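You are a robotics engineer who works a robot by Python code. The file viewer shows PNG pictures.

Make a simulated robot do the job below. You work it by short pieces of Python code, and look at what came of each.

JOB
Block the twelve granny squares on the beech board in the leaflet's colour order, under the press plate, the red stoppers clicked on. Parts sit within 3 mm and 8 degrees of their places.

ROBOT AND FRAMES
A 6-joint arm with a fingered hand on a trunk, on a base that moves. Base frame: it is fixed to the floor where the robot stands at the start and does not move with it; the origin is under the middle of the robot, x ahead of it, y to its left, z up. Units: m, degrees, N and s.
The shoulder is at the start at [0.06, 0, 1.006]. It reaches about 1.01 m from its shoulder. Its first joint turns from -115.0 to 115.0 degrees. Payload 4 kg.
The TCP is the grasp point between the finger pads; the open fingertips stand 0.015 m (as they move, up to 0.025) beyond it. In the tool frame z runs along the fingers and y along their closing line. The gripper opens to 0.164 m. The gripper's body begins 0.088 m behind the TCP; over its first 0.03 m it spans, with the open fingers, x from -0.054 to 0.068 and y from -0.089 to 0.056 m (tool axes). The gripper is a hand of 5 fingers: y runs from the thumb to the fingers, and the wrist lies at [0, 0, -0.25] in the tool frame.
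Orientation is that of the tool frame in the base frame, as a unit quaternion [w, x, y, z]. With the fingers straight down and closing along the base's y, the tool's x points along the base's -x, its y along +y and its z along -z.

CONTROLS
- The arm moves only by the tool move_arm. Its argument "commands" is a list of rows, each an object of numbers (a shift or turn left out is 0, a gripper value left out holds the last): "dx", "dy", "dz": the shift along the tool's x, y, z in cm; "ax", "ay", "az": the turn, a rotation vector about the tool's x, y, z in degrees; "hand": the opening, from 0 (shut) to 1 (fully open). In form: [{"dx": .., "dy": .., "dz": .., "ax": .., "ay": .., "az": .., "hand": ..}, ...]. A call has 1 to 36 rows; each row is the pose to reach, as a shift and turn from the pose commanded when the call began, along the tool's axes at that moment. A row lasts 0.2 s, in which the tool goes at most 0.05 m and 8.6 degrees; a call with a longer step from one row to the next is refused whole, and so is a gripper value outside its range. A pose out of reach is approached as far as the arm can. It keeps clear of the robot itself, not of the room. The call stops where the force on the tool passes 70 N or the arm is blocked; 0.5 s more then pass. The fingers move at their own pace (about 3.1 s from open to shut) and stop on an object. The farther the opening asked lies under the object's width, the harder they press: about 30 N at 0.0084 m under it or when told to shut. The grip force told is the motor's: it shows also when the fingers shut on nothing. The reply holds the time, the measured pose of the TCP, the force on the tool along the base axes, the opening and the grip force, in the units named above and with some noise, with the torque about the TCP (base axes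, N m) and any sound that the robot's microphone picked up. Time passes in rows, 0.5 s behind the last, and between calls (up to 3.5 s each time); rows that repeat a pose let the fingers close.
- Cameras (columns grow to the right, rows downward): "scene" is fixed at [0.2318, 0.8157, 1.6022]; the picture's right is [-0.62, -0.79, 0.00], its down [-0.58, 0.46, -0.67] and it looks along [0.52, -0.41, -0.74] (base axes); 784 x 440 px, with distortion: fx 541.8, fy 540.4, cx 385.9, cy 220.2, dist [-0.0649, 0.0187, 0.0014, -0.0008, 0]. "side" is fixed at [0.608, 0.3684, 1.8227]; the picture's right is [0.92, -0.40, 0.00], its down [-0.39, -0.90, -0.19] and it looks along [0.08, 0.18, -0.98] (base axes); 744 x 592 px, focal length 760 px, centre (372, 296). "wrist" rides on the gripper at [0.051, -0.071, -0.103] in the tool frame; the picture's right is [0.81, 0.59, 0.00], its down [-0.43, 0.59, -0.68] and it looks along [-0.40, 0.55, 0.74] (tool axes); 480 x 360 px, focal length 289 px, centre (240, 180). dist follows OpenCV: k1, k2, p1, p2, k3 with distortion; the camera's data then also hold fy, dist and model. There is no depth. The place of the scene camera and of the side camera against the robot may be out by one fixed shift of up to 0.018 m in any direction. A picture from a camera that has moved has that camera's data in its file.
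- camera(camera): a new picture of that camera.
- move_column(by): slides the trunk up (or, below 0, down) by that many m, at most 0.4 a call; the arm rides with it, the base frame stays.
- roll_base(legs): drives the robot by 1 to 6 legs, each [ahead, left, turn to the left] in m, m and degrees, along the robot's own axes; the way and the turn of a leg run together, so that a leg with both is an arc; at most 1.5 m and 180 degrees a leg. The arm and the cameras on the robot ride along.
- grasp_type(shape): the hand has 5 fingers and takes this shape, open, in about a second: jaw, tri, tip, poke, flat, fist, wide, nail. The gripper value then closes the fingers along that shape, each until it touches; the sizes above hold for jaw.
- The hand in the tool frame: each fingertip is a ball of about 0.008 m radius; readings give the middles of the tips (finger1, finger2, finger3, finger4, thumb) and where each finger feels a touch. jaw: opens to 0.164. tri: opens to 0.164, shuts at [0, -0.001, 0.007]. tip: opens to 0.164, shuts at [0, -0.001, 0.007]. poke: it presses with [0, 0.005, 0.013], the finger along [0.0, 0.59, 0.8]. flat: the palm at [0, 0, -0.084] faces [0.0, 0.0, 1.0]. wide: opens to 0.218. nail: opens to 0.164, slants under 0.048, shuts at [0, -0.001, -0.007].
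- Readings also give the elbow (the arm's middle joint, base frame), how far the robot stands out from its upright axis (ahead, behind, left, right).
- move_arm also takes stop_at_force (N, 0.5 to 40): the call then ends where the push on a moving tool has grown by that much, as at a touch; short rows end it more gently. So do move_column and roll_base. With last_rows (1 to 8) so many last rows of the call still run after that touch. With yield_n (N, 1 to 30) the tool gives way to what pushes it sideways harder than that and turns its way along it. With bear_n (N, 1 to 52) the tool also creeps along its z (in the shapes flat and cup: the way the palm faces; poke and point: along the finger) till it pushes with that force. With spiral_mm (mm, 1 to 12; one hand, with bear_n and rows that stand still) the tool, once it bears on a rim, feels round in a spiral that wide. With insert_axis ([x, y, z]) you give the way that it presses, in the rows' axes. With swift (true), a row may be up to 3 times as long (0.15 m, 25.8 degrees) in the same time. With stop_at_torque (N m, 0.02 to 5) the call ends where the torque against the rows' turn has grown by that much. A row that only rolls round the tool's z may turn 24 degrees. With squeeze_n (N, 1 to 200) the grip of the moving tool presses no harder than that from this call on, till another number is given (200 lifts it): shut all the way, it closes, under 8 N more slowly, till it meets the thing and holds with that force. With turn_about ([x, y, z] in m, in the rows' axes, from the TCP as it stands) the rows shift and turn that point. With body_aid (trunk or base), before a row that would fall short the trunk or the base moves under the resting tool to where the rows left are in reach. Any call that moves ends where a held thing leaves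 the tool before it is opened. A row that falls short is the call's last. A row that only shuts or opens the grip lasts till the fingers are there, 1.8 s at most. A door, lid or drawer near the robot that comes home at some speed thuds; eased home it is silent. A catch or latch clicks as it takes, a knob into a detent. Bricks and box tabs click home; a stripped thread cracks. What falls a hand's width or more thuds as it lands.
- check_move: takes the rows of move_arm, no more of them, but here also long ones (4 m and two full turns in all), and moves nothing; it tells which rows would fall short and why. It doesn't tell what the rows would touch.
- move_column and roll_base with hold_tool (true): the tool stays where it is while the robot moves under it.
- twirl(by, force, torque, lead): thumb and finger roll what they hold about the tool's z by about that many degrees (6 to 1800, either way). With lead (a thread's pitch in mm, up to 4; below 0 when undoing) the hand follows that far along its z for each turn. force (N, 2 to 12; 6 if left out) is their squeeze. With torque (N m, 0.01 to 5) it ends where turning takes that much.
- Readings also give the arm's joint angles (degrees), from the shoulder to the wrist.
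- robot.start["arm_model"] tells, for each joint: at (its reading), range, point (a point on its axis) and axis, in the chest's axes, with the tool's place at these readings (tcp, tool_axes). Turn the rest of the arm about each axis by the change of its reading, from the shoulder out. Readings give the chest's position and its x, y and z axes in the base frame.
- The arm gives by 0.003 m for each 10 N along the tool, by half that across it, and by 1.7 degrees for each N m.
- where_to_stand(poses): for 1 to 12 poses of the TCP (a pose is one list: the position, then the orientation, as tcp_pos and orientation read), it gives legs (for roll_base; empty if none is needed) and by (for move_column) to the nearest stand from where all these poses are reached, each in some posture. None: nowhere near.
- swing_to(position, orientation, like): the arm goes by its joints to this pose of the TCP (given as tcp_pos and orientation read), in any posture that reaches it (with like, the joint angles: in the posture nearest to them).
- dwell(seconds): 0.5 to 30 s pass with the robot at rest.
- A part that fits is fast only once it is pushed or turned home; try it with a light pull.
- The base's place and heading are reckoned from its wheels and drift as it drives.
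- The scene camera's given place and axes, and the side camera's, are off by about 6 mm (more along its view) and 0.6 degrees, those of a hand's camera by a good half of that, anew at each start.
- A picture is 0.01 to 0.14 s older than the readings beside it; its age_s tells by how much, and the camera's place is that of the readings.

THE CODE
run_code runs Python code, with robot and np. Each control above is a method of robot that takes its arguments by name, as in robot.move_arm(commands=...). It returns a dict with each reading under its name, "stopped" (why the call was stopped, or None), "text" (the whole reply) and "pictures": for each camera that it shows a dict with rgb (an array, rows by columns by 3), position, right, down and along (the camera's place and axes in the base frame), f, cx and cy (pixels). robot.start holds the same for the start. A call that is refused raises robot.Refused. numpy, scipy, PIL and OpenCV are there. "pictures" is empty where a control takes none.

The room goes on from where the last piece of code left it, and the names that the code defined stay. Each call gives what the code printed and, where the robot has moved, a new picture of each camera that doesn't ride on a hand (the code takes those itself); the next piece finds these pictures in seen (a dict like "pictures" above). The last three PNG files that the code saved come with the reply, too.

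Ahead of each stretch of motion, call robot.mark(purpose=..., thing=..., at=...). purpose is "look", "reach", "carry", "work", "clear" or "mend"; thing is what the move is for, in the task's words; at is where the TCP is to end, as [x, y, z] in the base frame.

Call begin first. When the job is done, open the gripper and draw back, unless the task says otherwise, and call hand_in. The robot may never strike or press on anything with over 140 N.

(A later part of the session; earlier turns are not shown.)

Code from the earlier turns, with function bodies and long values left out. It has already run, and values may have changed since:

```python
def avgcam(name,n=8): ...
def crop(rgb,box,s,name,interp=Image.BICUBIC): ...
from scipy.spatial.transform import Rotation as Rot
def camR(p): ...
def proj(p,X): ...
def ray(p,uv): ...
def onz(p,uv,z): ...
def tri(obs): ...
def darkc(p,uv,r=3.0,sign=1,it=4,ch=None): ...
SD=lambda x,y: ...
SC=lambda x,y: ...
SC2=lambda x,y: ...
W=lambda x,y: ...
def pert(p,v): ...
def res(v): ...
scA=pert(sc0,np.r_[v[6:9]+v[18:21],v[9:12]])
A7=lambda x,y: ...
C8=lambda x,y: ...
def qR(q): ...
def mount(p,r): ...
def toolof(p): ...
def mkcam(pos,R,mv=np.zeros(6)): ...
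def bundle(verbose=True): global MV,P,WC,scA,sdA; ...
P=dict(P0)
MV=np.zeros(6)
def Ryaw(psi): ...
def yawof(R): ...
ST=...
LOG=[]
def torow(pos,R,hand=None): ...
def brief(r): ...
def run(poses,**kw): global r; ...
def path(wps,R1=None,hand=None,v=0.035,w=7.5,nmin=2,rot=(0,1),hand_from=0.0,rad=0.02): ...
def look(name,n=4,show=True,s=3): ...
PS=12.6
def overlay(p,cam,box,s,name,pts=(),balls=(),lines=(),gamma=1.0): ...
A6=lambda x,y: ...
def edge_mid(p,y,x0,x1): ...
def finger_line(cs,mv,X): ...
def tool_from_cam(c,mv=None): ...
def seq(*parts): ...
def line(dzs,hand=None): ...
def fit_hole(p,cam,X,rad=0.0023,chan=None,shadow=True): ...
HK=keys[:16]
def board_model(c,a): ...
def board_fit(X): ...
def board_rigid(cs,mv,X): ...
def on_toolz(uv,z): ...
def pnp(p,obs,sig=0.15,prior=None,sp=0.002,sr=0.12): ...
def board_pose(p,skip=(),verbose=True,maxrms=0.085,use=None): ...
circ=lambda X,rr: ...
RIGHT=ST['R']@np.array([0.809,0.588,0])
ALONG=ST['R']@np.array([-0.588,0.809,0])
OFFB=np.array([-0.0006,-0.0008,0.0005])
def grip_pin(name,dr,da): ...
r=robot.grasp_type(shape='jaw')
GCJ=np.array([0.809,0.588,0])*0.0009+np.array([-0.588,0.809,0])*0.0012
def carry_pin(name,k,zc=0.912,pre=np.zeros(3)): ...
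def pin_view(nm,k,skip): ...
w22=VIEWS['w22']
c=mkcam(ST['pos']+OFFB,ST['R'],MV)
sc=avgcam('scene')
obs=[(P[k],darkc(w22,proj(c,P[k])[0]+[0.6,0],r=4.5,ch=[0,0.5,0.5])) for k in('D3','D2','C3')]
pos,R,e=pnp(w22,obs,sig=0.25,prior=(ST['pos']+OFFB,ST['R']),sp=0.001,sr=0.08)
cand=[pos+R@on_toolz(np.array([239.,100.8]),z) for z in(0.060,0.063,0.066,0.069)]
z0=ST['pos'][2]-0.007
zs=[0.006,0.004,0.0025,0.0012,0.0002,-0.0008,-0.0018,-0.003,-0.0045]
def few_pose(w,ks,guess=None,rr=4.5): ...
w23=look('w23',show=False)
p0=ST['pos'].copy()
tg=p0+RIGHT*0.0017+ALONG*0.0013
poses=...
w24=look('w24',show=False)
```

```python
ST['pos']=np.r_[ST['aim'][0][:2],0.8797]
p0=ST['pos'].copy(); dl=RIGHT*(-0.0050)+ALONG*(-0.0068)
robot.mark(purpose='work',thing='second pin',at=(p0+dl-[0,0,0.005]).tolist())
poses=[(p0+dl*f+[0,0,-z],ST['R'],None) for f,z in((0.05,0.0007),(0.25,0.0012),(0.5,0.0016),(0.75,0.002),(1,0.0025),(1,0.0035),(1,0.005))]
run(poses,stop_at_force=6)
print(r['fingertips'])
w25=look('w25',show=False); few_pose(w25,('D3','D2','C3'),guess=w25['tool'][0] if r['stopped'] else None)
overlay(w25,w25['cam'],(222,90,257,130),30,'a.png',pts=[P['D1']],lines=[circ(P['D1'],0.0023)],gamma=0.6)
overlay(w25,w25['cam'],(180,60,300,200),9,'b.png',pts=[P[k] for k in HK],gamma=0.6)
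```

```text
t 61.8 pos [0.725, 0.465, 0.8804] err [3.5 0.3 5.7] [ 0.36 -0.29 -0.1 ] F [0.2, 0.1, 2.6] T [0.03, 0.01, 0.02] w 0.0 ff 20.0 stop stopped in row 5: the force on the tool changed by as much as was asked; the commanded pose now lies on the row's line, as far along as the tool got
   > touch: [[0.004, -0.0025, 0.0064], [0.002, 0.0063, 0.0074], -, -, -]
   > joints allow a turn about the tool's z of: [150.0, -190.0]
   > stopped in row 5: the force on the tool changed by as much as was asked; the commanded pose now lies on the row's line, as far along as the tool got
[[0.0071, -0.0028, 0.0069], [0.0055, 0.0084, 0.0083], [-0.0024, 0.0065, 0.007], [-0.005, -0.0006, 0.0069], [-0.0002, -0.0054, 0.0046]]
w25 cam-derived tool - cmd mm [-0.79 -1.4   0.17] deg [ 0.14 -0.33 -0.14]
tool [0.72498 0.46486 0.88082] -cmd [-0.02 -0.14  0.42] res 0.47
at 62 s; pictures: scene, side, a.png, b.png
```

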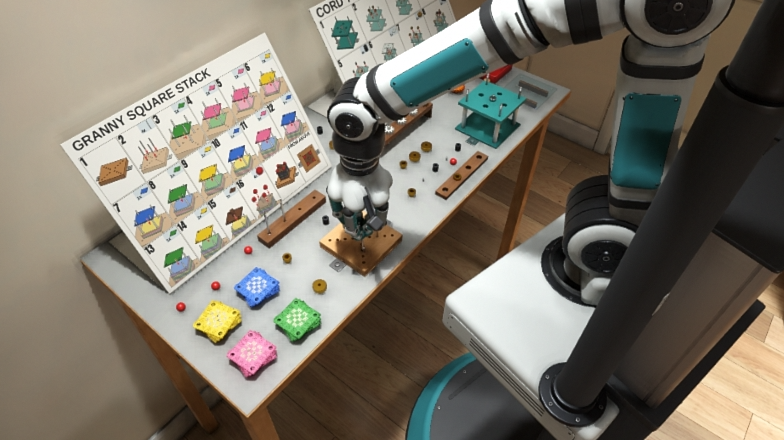

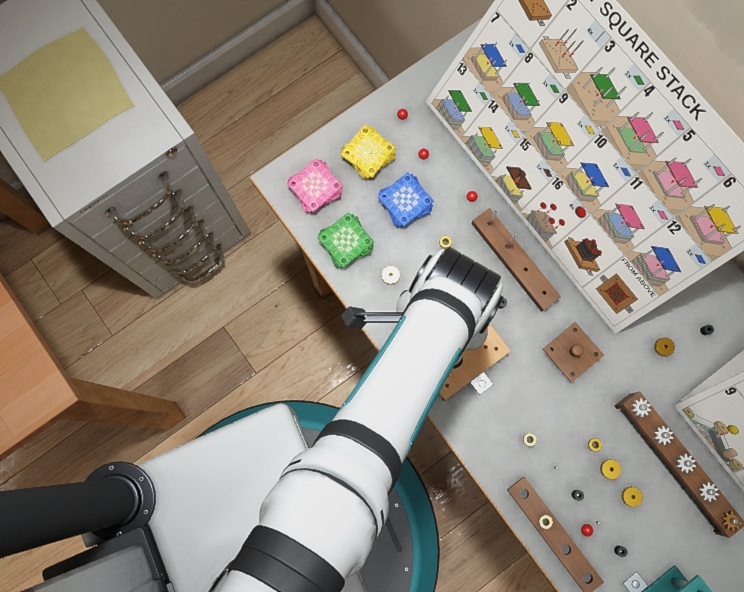

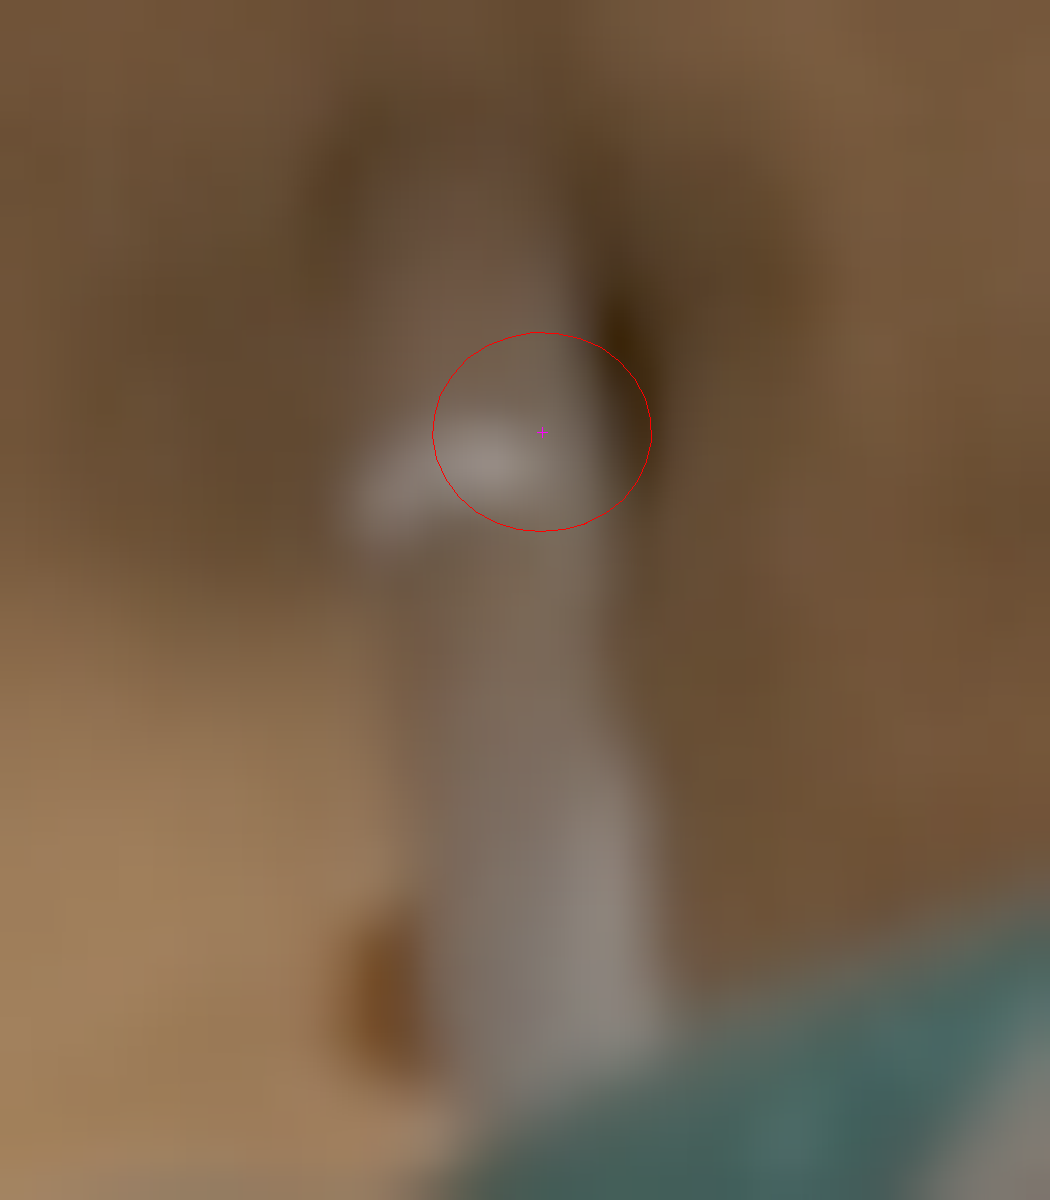

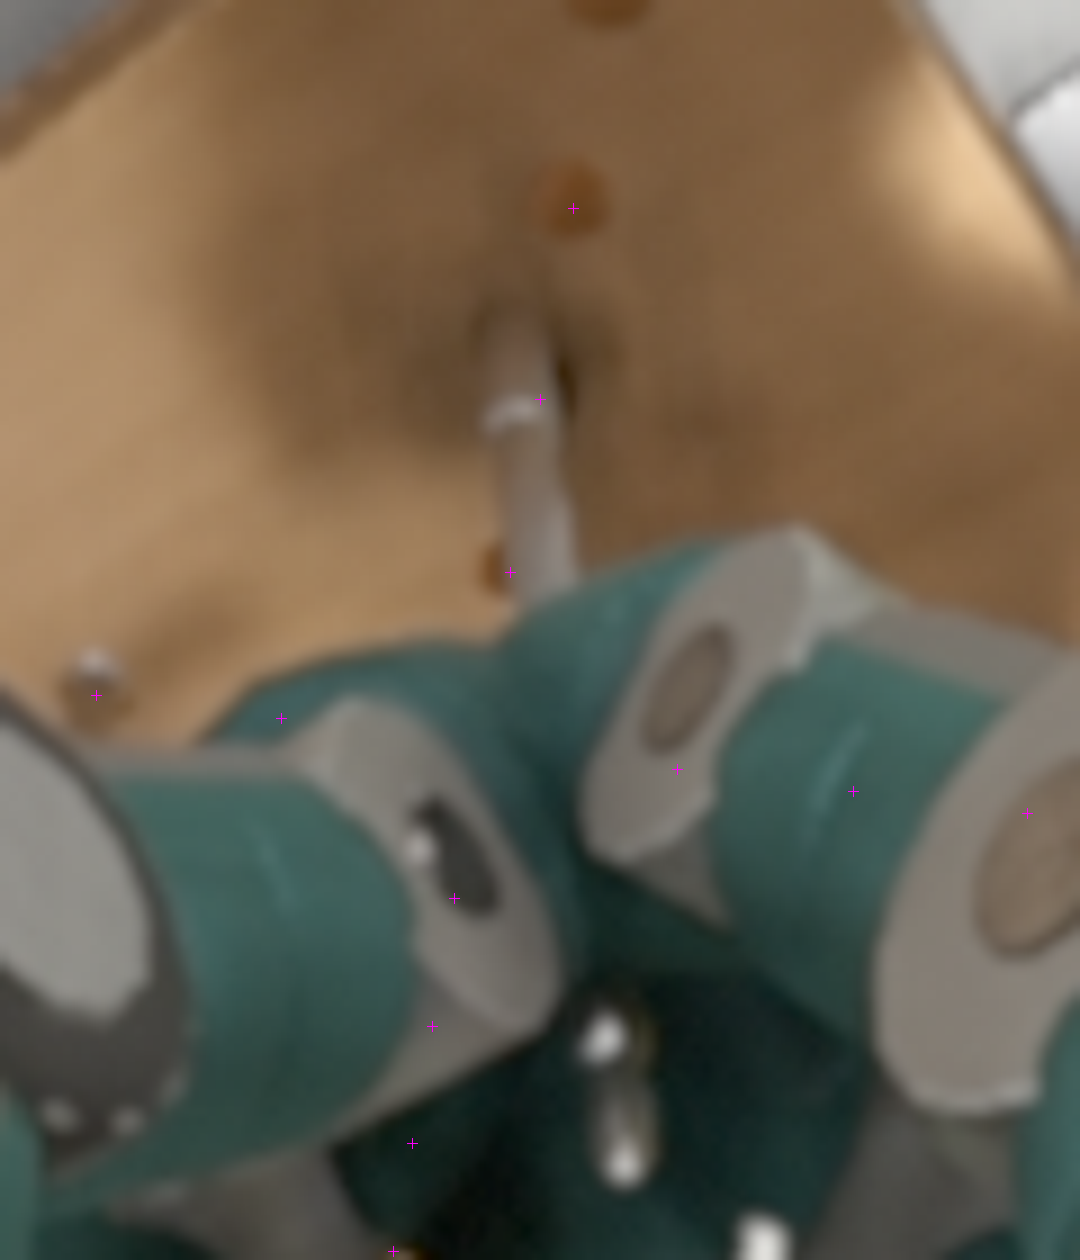

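```python
c0=mkcam(np.zeros(3),np.eye(3),MV)
def pin_in_tool(foot_uv,top_uv,zf,L=0.070):
    f=on_toolz(np.array(foot_uv),zf); d=ray(c0,top_uv); o=c0['position']-f
    b=o@d; t=-b-np.sqrt(b*b-(o@o-L*L)); top=c0['position']+t*d
    a=(f-top)/L; print('foot',np.round(f*1e3,1),'top',np.round(top*1e3,1),'at grip',np.round((top+a*(0.007-top[2])/a[2])*1e3,1),'tilt',np.round(np.degrees(np.arccos(a[2])),1)); return f,a
for L in(0.069,0.071): pin_in_tool((237.0,98.3),(249.3,189.3),0.0614,L)
f,a=pin_in_tool((237.0,98.3),(249.3,189.3),0.0614)
# commanded pose after the stop: on the line of row 5, near its start
al=((w25['fit'][0]-OFFB-p0)[:2]@dl[:2])/(dl[:2]@dl[:2]); print('fraction',al)
```

```text
foot [ 2.3 -5.2 61.4] top [-0.2  8.6 -6.2] at grip [0.3 5.9 7. ] tilt 11.7
foot [ 2.3 -5.2 61.4] top [ 1.2  6.6 -8.6] at grip [1.4 3.9 7. ] tilt 9.6
foot [ 2.3 -5.2 61.4] top [ 0.5  7.6 -7.4] at grip [0.9 4.9 7. ] tilt 10.6
fraction 0.5092043459905546
at 62 s; pictures: none, as the robot has not moved
```

```python
f,a=pin_in_tool((237.0,98.3),(249.3,189.3),0.0614,0.071)
ST['pos']=w25['fit'][0]-OFFB+[-0.0005,-0.0002,-0.001]
def upright(R,a):
    aw=R@a; ax=np.cross(aw,[0,0,-1.]); s=np.linalg.norm(ax); return Rot.from_rotvec(ax/s*np.arcsin(s)).as_matrix()@R
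R0=ST['R'].copy(); R1=upright(R0,a)
f0=ST['pos']+R0@f; f1=P['D1']+[0,0,0.003]-OFFB
rv=Rot.from_matrix(R1@R0.T).as_rotvec(); poses=[(ST['pos']+[0,0,0.0035],R0,None)]
for t in (0.2,0.55,0.85,1,1):
    Rt=Rot.from_rotvec(rv*t).as_matrix()@R0; ft=np.r_[(f0+(f1-f0)*t)[:2],f1[2]]; poses.append((ft-Rt@f,Rt,None))
robot.mark(purpose='mend',thing='second pin',at=poses[-1][0].tolist())
run(poses)
w26=look('w26',show=False); few_pose(w26,('D3','D2','C3'),guess=(w26['tool'][0]+np.array(r['tcp_pos']))/2)
pos,R=w26['fit']; print('foot-hole',(pos+R@f-P['D1'])*1e3)
overlay(w26,w26['cam'],(222,80,257,120),30,'a.png',pts=[P['D1'],pos+R@f],lines=[circ(P['D1'],0.0023)],gamma=0.6)
overlay(w26,w26['cam'],(140,30,300,200),7,'b.png',pts=[P[k] for k in HK],gamma=0.6)
```

```text
foot [ 2.3 -5.2 61.4] top [ 1.2  6.6 -8.6] at grip [1.4 3.9 7. ] tilt 9.6
t 63.8 pos [0.7222, 0.4649, 0.8829] err [ 2.2  0.5 -0.4] [-0.02  0.04  0.03] F [-0.7, -0.3, 0.2] T [0.02, 0.01, 0.03] w 0.0 ff 20.4 stop None
   > touch: [[0.0046, -0.0017, 0.0064], [0.0025, 0.0056, 0.0082], -, -, -]
   > joints allow a turn about the tool's z of: [140.0, -200.0]
w26 cam-derived tool - cmd mm [ 2.28 -1.47 -0.96] deg [-0.14  0.01 -0.1 ]
tool [0.7206  0.46321 0.88304] -cmd [ 0.63 -1.2  -0.26] res 0.28
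foot-hole [ 1.23338521 -0.42499913  2.23727222]
at 64 s; pictures: scene, side, a.png, b.png
```

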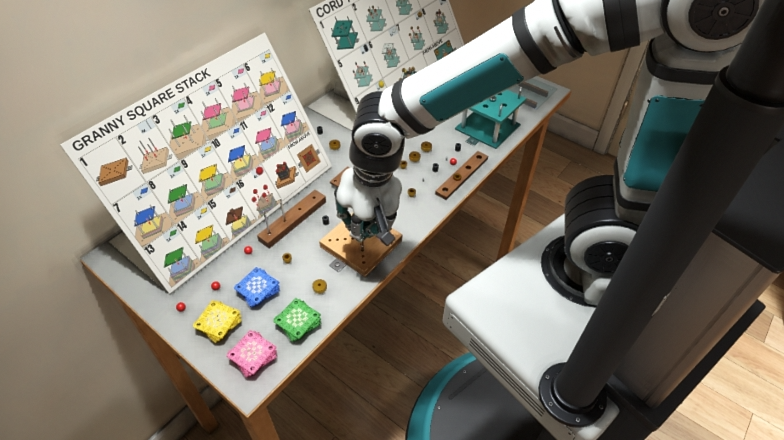

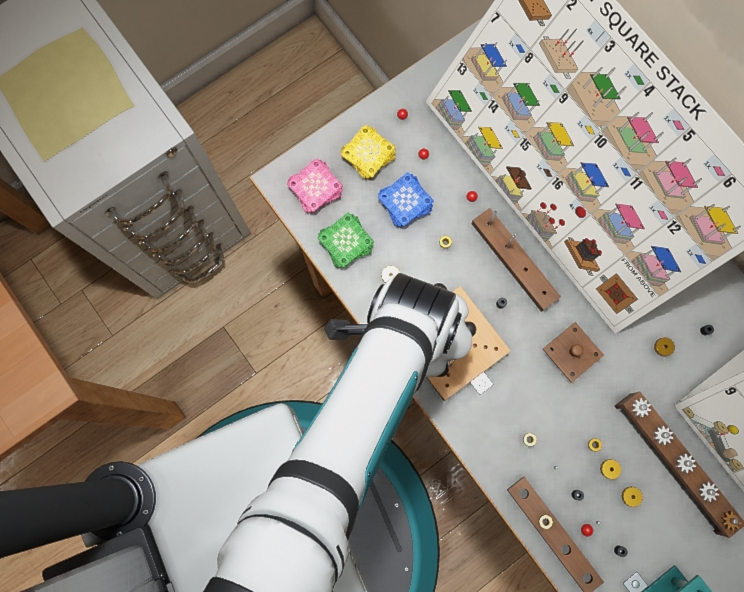

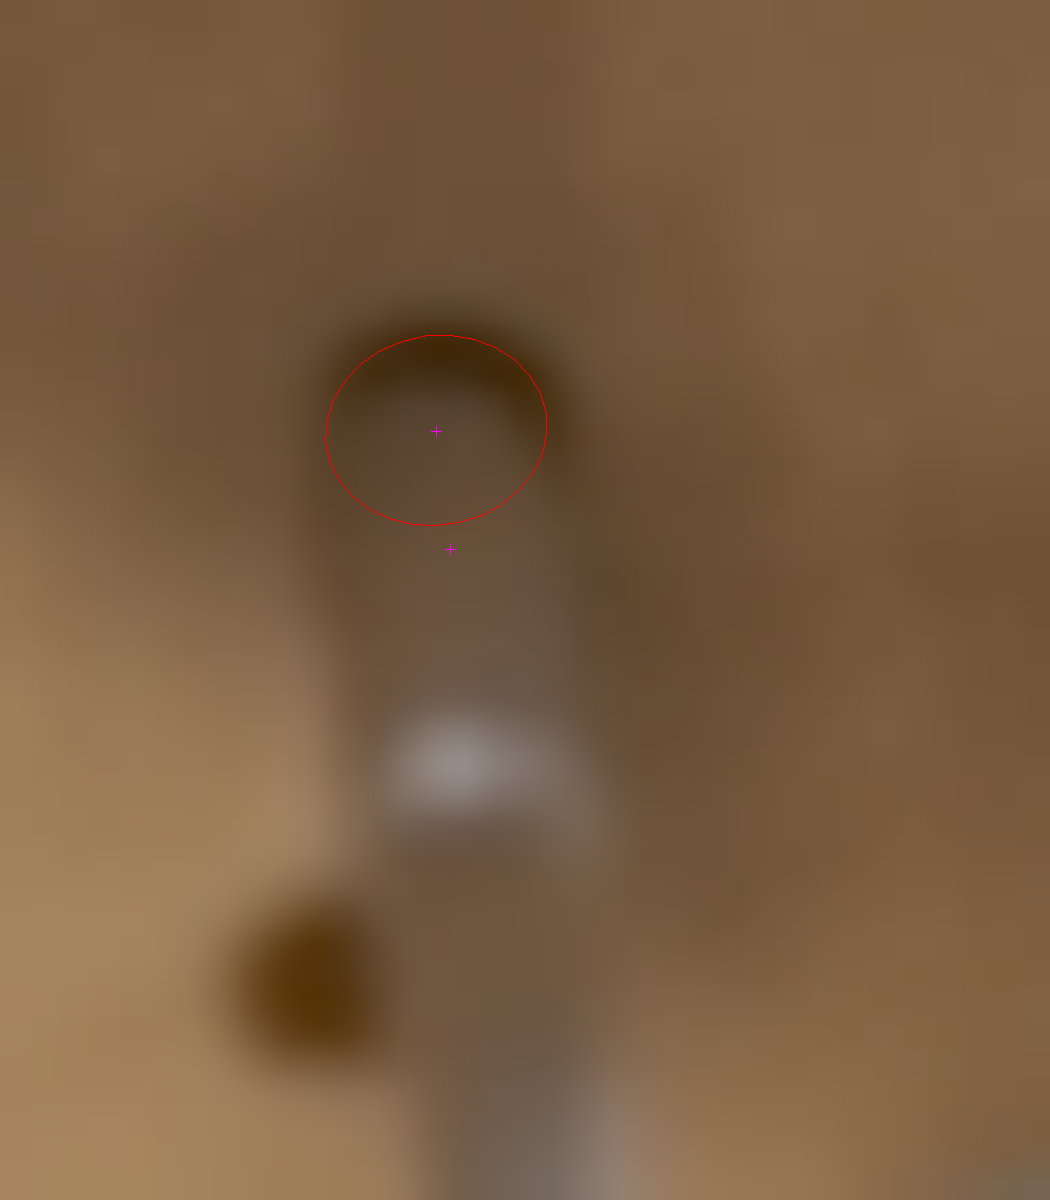

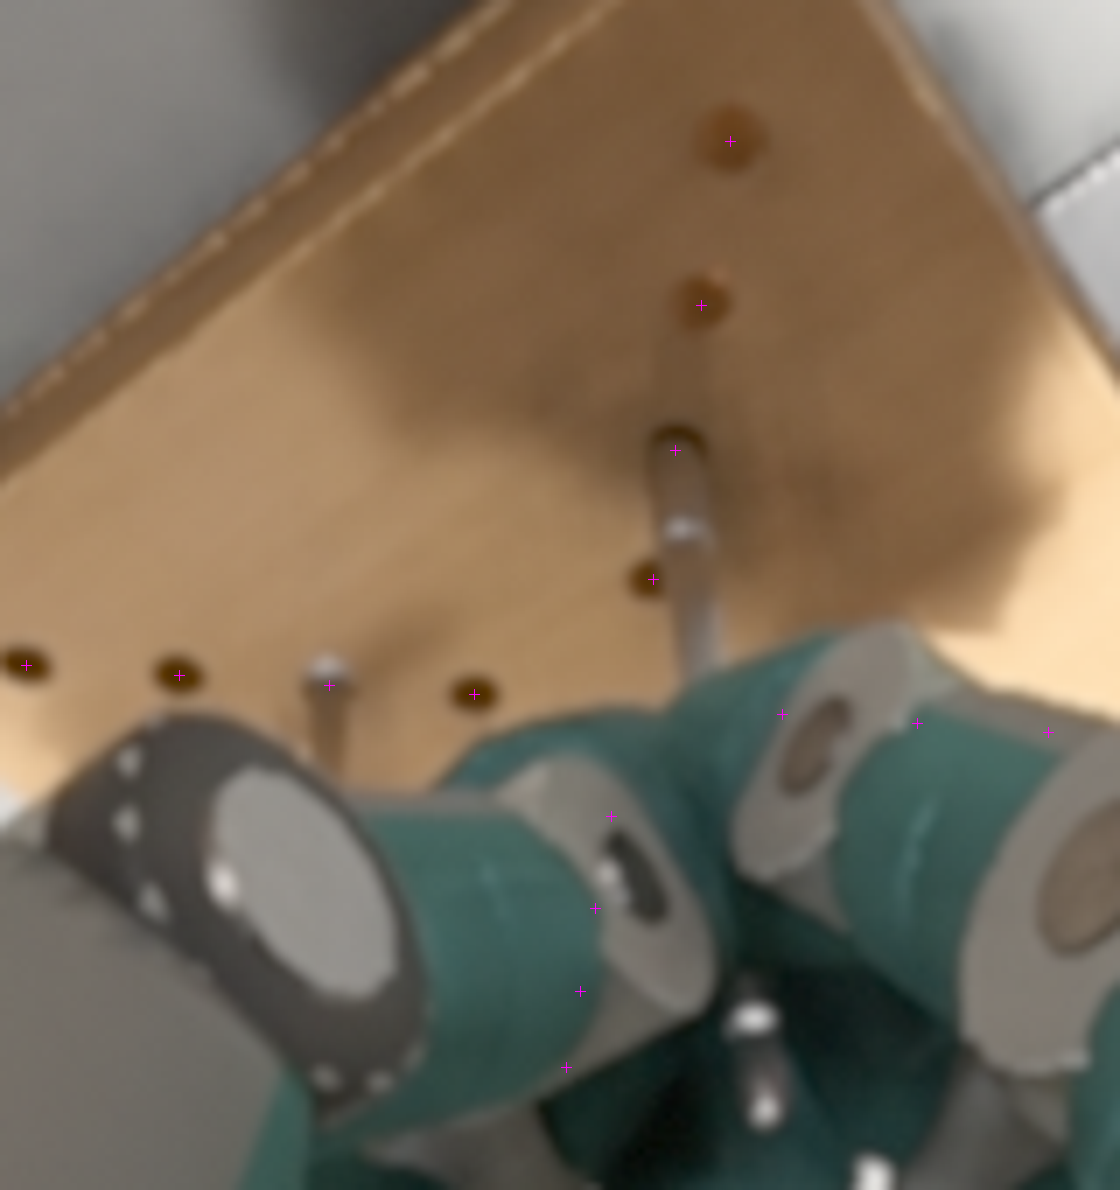

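```python
p0=ST['pos'].copy()
robot.mark(purpose='work',thing='second pin',at=(p0-[0,0,0.0155]).tolist())
run([(p0+[0,0,-z],ST['R'],None) for z in (0.0012,0.0024,0.0036,0.005,0.0065,0.0085,0.0105,0.0125,0.014,0.0155,0.0168,0.018)],stop_at_force=5)
w27=look('w27',show=False); few_pose(w27,('D3','D2','C3'),guess=(w27['tool'][0]+np.array(r['tcp_pos']))/2)
pos,R=w27['fit']; print('foot-hole',(pos+R@f-P['D1'])*1e3)
overlay(w27,w27['cam'],(140,30,300,200),7,'b.png',pts=[P[k] for k in HK],gamma=0.6)
```

```text
t 67.1 pos [0.7206, 0.4656, 0.8672] err [0.6 1.2 1.9] [-0.02  0.04  0.03] F [0.2, -1.1, 1.1] T [0.02, -0.03, 0.0] w 0.0 ff 19.9 stop stopped in row 12: the force on the tool changed by as much as was asked; the commanded pose now lies on the row's line, as far along as the tool got
   > touch: [[0.004, -0.0024, 0.0054], [0.0016, 0.0058, 0.0081], -, -, -]
   > joints allow a turn about the tool's z of: [140.0, -200.0]
   > stopped in row 12: the force on the tool changed by as much as was asked; the commanded pose now lies on the row's line, as far along as the tool got
w27 cam-derived tool - cmd mm [ 0.64 -3.44  0.1 ] deg [-0.16 -0.02 -0.19]
tool [0.72096 0.46394 0.86773] -cmd [ 0.36 -1.66  0.53] res 0.17
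foot-hole [  1.59197842   0.32539098 -13.07350798]
at 67 s; pictures: scene, side, b.png
```

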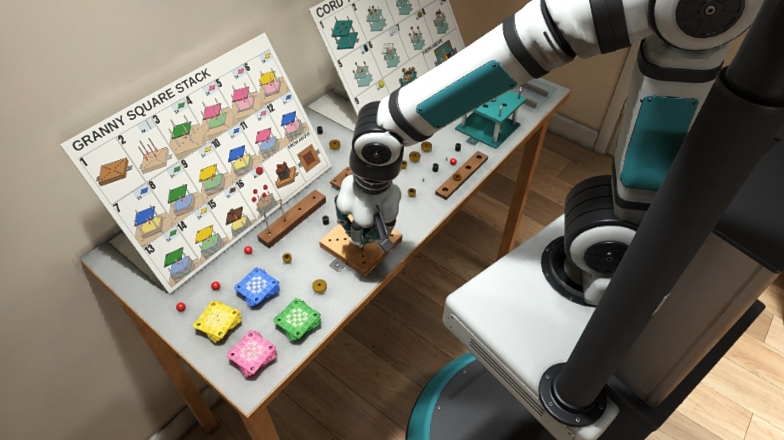

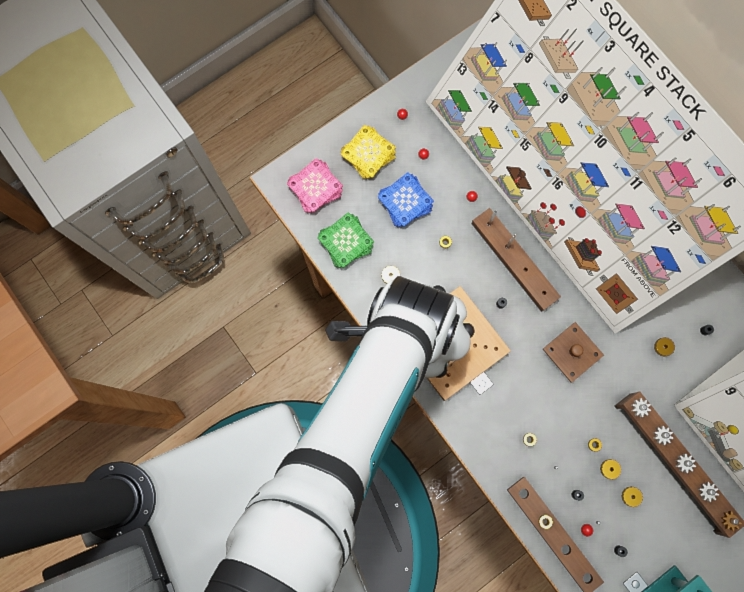

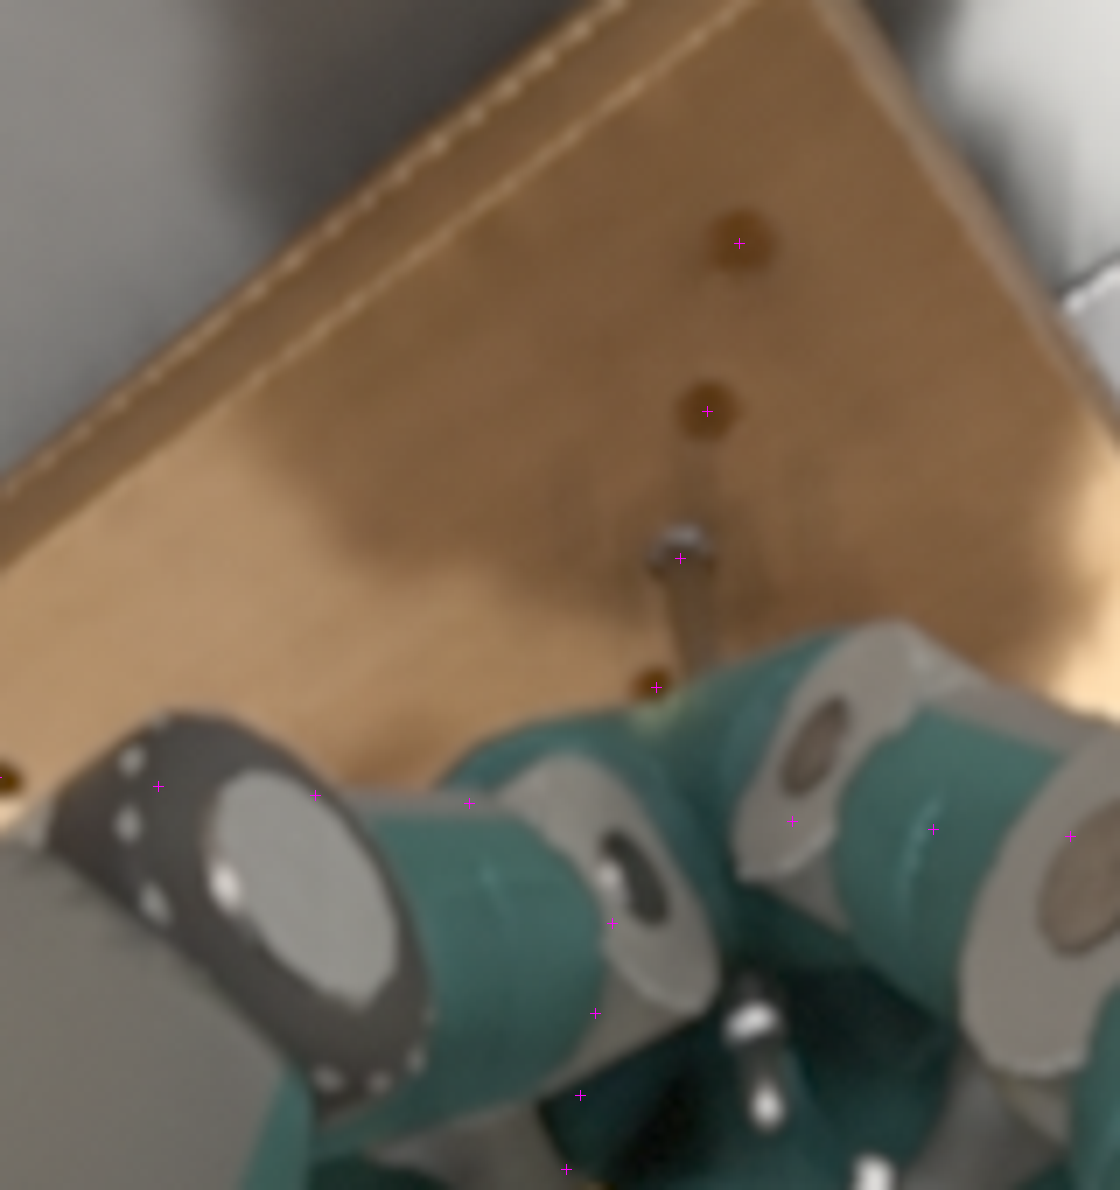

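```python
top=onz(w27['cam'],(249.6,188.0),0.8795); print('top-hole',(top-P['D1'])*1e3)
ST['pos']=np.r_[ST['aim'][0][:2],0.8671]
cor=np.r_[np.clip((P['D1']-top)[:2]*0.6,-0.0015,0.0015),0]
p1=ST['pos']+cor
robot.mark(purpose='clear',thing='second pin',at=p1.tolist())
run([(p1,ST['R'],None),(p1,ST['R'],0.125)])
print(r['fingertips'])
w28=look('w28',show=False); few_pose(w28,('D3','D2'),guess=w27['fit'][0]+cor)
overlay(w28,w28['cam'],(140,30,330,220),7,'b.png',pts=[P[k] for k in HK]+[P['D1']+[0,0,0.06]],gamma=0.6)
```

```text
top-hole [-2.09450717  1.66417295 60.14317825]
t 68.5 pos [0.721, 0.4628, 0.8676] err [-0.2 -0.6  0.5] [-0.02  0.04  0.03] F [0.0, -0.5, 0.1] T [-0.01, -0.02, 0.0] w 0.0197 ff 0.1 stop None
   > joints allow a turn about the tool's z of: [140.0, -200.0]
[[0.0169, -0.006, 0.0073], [0.0097, 0.0144, 0.0063], [-0.0104, 0.0146, 0.0076], [-0.018, -0.0052, 0.0071], [0.0, -0.0183, 0.0063]]
w28 cam-derived tool - cmd mm [ 0.35 -2.16 -0.38] deg [-0.16  0.09 -0.19]
tool [0.7214  0.46201 0.86819] -cmd [ 0.18 -1.41  1.09] res 0.22
at 68 s; pictures: scene, side, b.png
```

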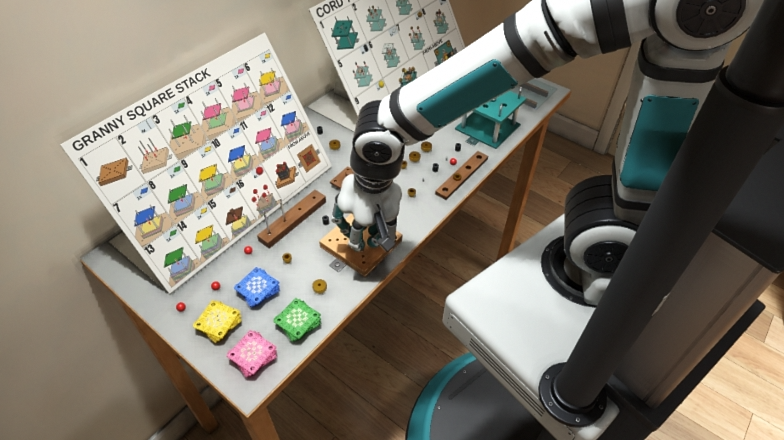

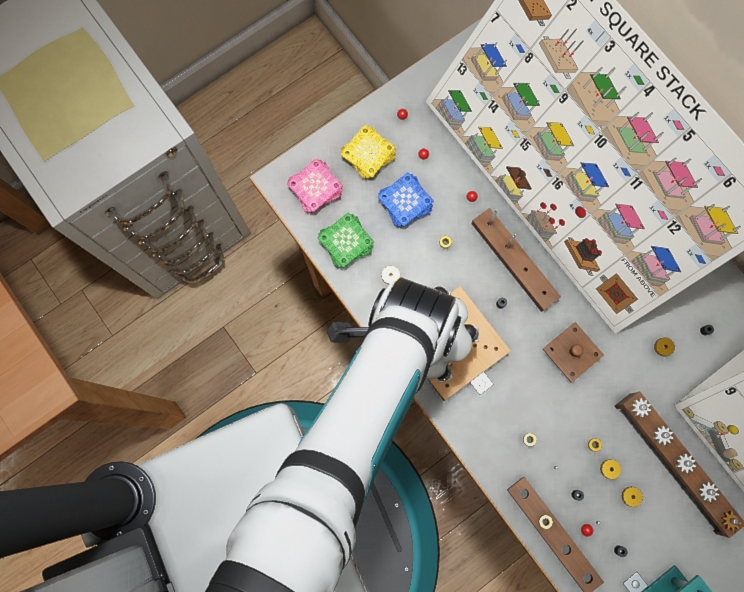

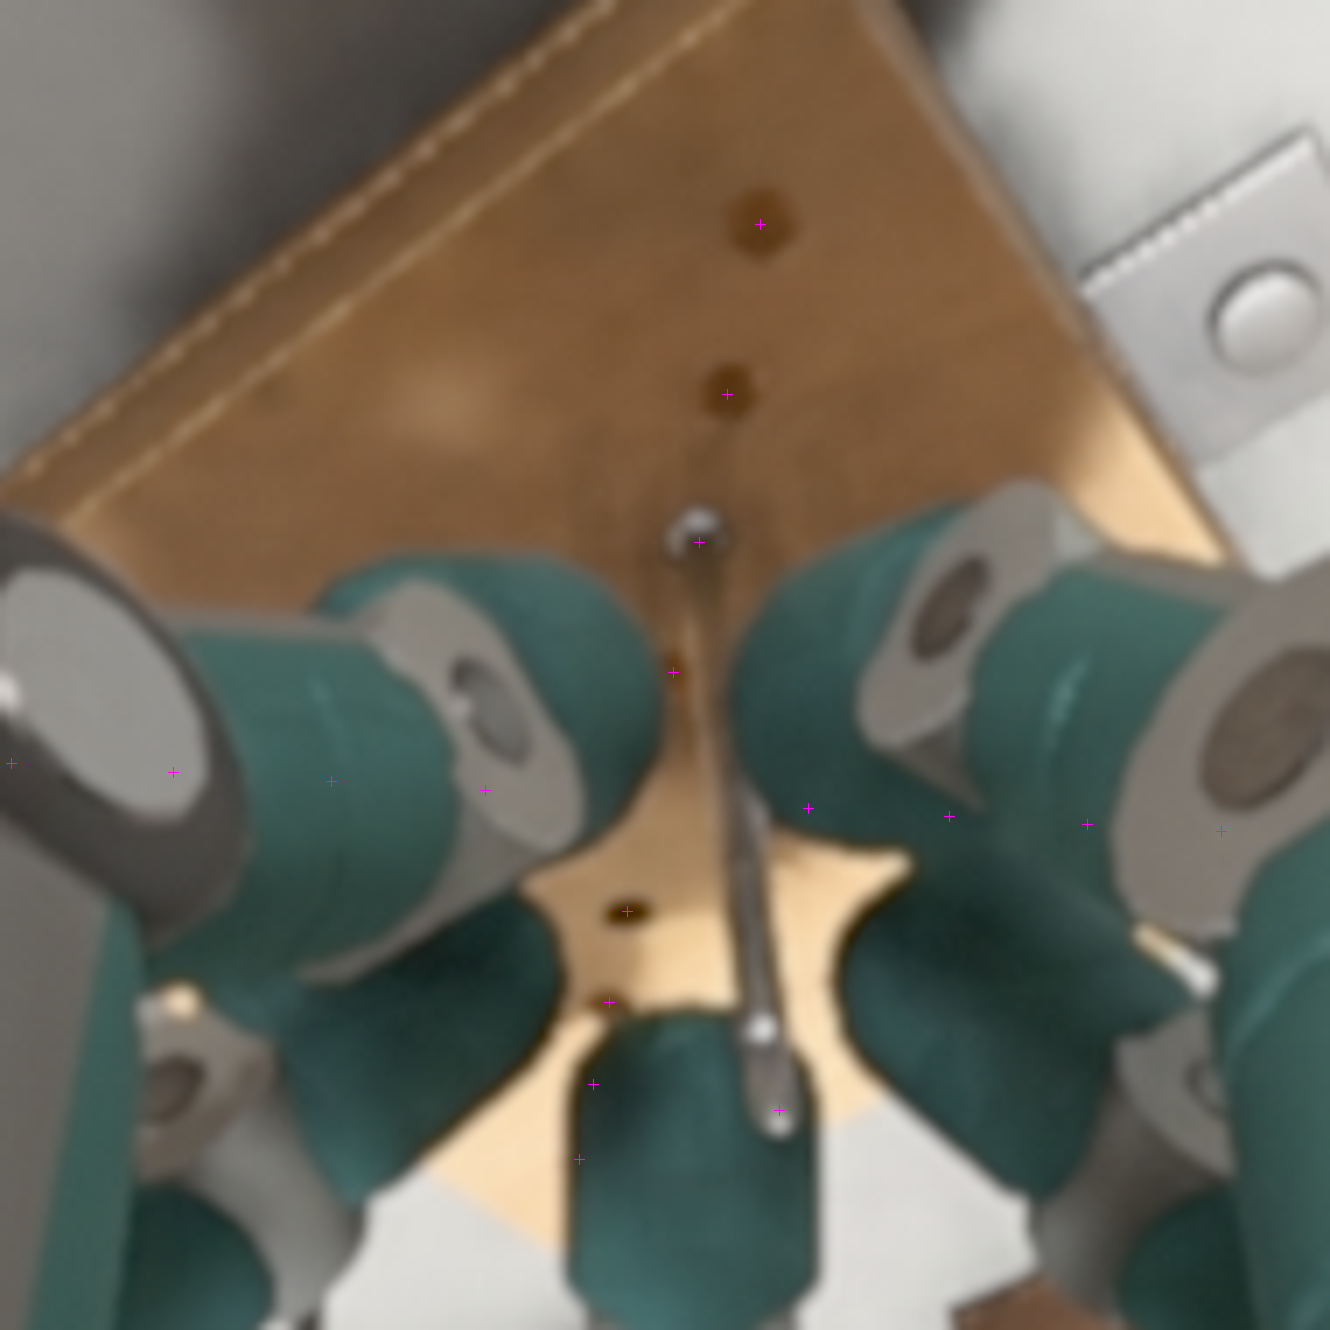

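```python
OFFH=np.array([0.0,-0.0012,0.0005]); RV=Ryaw(PS)
def to_pin(name,h,t,nm):
    p1=ST['pos'].copy(); pin=(P[h]+P[t])/2; tg=np.r_[(pin-RV@GCJ)[:2],0.873]-OFFH
    robot.mark(purpose='reach',thing=name,at=tg.tolist())
    run(seq(lambda:line([0.006,0.018]),lambda:path([np.r_[p1[:2],0.92],tg+[0,0,0.045],tg+[0,0,0.022]],RV,v=0.035,rad=0.02,rot=(0.1,0.8)),lambda:line([-0.009,-0.016,-0.020,-0.022])))
    w=look(nm,show=False)
    overlay(w,c0,(180,80,300,220),10,'a.png',pts=[GCJ+[0,0,z] for z in(-0.007,0.006,0.053)],gamma=0.6)
    sc=avgcam('scene'); overlay(sc,scA,(330,190,400,260),14,'b.png',pts=[P[k]+[0,0,0.06] for k in('A1','B1','C1','D1')])
to_pin('third pin','h2','t2','w29')
```

```text
t 72.0 pos [0.8722, 0.5409, 0.8718] err [ 1.4  0.7 -0.7] [-0.16 -0.02 -0.26] F [-0.2, -0.3, -0.6] T [-0.02, 0.03, 0.0] w 0.0199 ff 0.0 stop None
   > joints allow a turn about the tool's z of: [150.0, -190.0]
w29 cam-derived tool - cmd mm [ 0.25 -1.94 -0.81] deg [-0.23  0.1  -0.11]
at 72 s; pictures: scene, side, a.png, b.png
```

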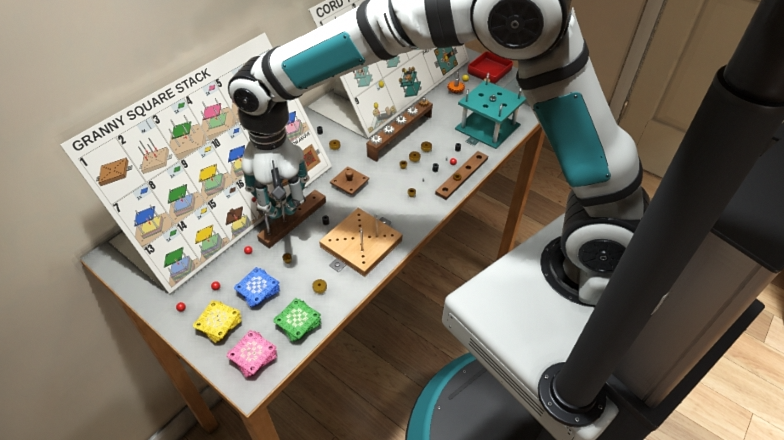

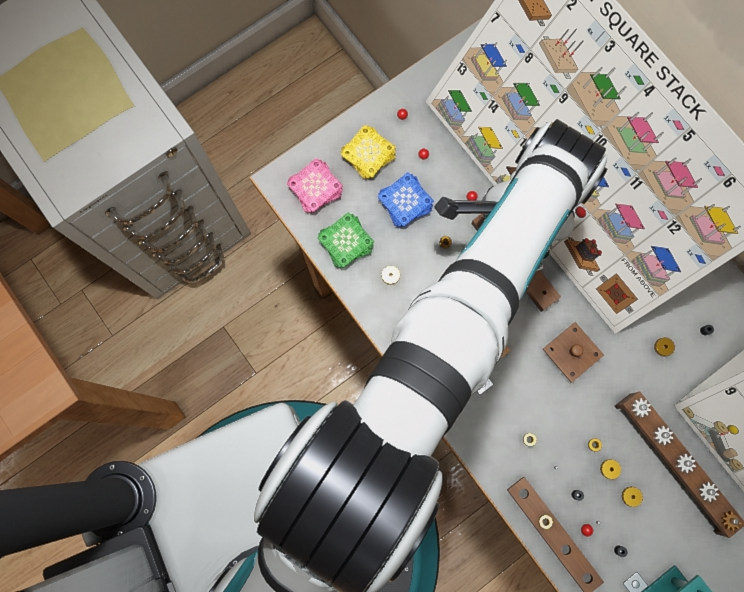

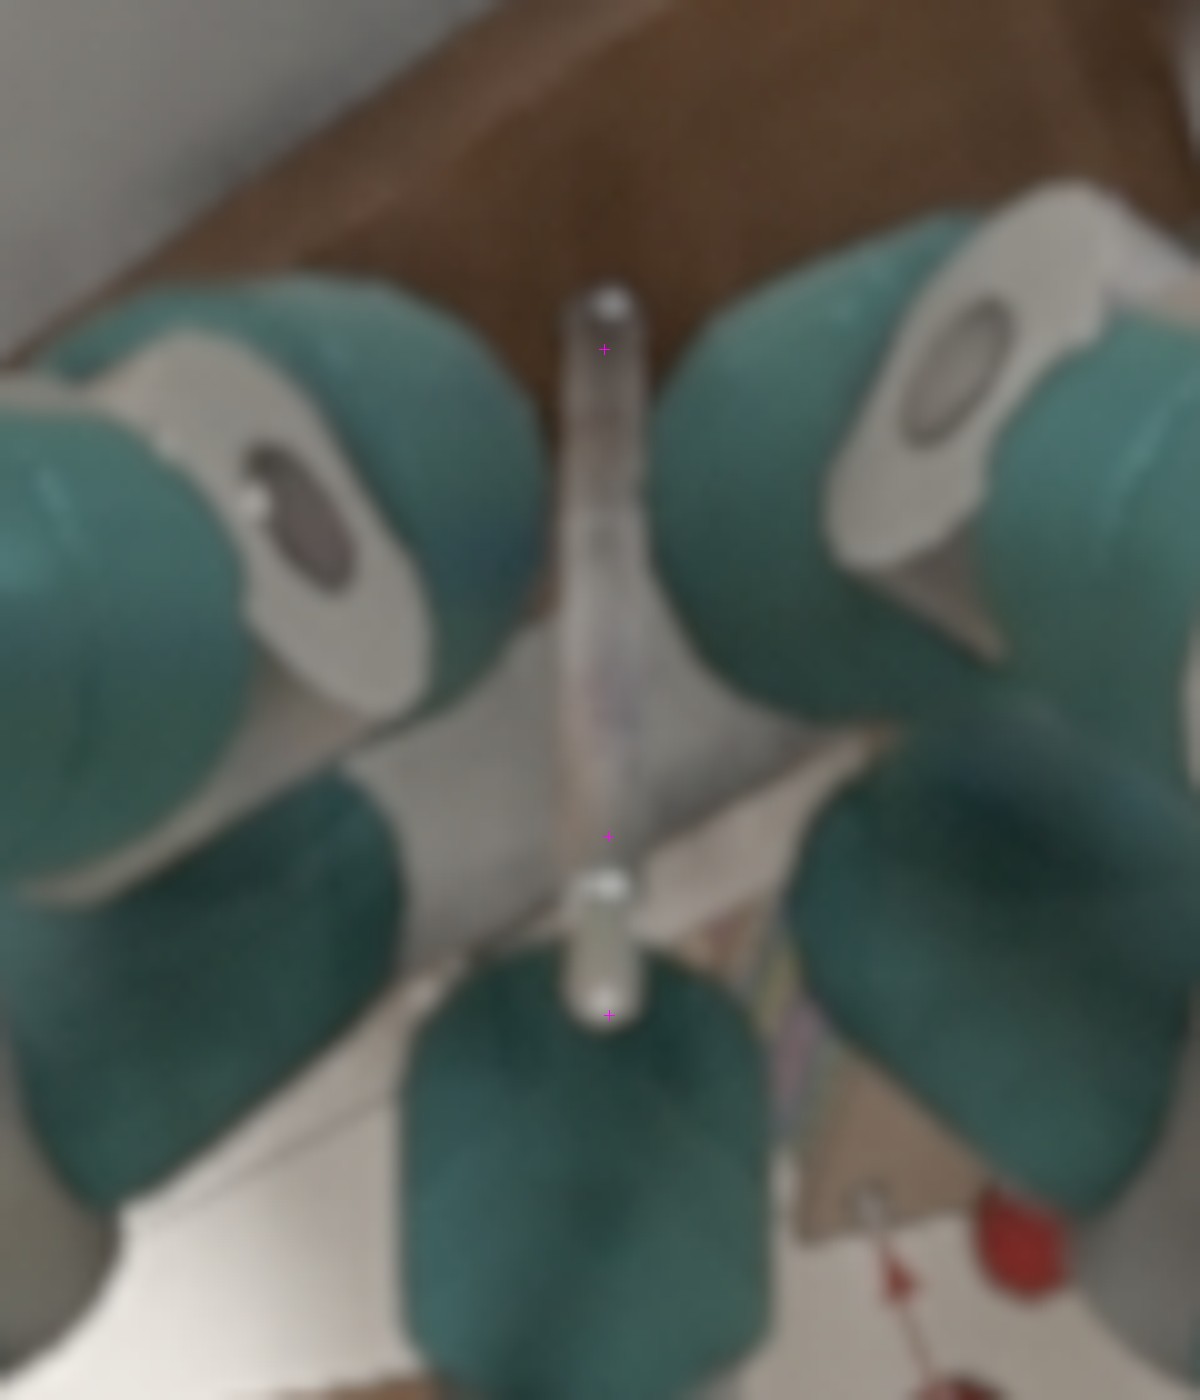

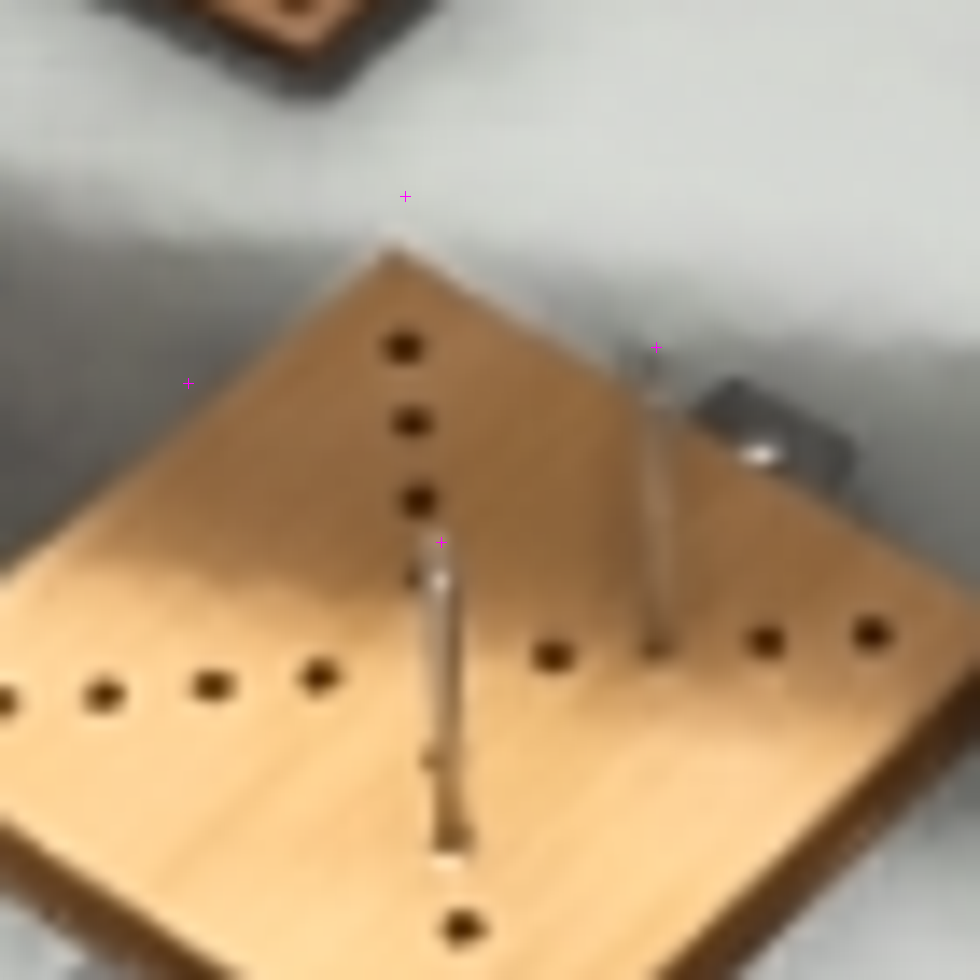

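```python
def resync_R(n=3):
    es=[Rot.from_matrix(qR(l[1]['orientation'])@l[0]['R'].T).as_rotvec() for l in LOG[-n:]]
    e=np.mean(es,0)-np.radians([0.06,-0.04,0.0]); ST['R']=Rot.from_rotvec(e).as_matrix()@ST['R']; print('R resync',np.round(np.degrees(e),2))
ST['R']=Rot.from_rotvec(np.radians([-0.25,0.08,-0.2])).as_matrix()@ST['R']
def touches(r):
    for l in r['text'].split('\n'):
        if l.startswith('touch'): return l.count('[')-1
    return 0
def grip_pin(name,dr,da):
    tg=ST['pos']+RIGHT*dr+ALONG*da
    robot.mark(purpose='reach',thing=name,at=tg.tolist())
    run([(tg,RV,0.1),(tg,RV,0.0),(tg,RV,0.0)],squeeze_n=8); print(r['fingertips'])
grip_pin('third pin',0.0,-0.0013)
w30=look('w30',show=False); overlay(w30,c0,(180,80,300,220),10,'c.png',pts=[GCJ+[0,0,z] for z in(-0.007,0.006,0.053)],gamma=0.6)
assert touches(r)>=3
carry_pin('third pin','B1')
print(r['fingertips'])
w31=look('w31',show=False); c=mkcam(ST['pos']+OFFB,ST['R'],MV)
overlay(w31,c,(120,0,360,200),6,'a.png',pts=[P[k] for k in HK],gamma=0.6)
```

```text
t 73.7 pos [0.8693, 0.5412, 0.8732] err [-0.3  0.5  0.7] [ 0.18 -0.14  0.47] F [0.7, 0.1, 0.1] T [0.02, -0.02, -0.05] w 0.0001 ff 8.3 stop None
   > mean force: [-0.09, 0.04, -0.02]
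   > touch: [[0.0031, 0.0002, 0.0098], [0.0015, 0.0036, 0.0106], [-0.0015, 0.0041, 0.0089], [-0.0034, -0.0007, 0.0097], [0.0005, -0.0018, 0.0071]]
   > joints allow a turn about the tool's z of: [150.0, -190.0]
[[0.0054, -0.0014, 0.0097], [0.0033, 0.0068, 0.01], [-0.005, 0.0078, 0.0076], [-0.0081, -0.0023, 0.0093], [0.0004, -0.0065, 0.0073]]
w30 cam-derived tool - cmd mm [ 0.98 -1.14 -0.1 ] deg [ 0.12 -0.2   0.37]
t 77.6 pos [0.7741, 0.4344, 0.8881] err [ 0.7 -0.4 -0.4] [ 0.18 -0.14  0.47] F [-0.2, -0.3, 0.2] T [0.0, -0.02, -0.01] w 0.0001 ff 8.0 stop None
   > touch: [-, [-0.0003, 0.0023, 0.0093], [-0.0043, 0.0016, 0.0083], [-0.0056, -0.0005, 0.0096], [0.001, -0.0038, 0.0076]]
   > joints allow a turn about the tool's z of: [150.0, -180.0]
[[0.0051, -0.0009, 0.0095], [0.0012, 0.0062, 0.0104], [-0.0076, 0.006, 0.0085], [-0.0089, -0.0035, 0.0103], [-0.0002, -0.0072, 0.0082]]
w31 cam-derived tool - cmd mm [ 1.83 -0.15  0.26] deg [ 0.21 -0.21  0.33]
at 78 s; pictures: scene, side, c.png, a.png
```

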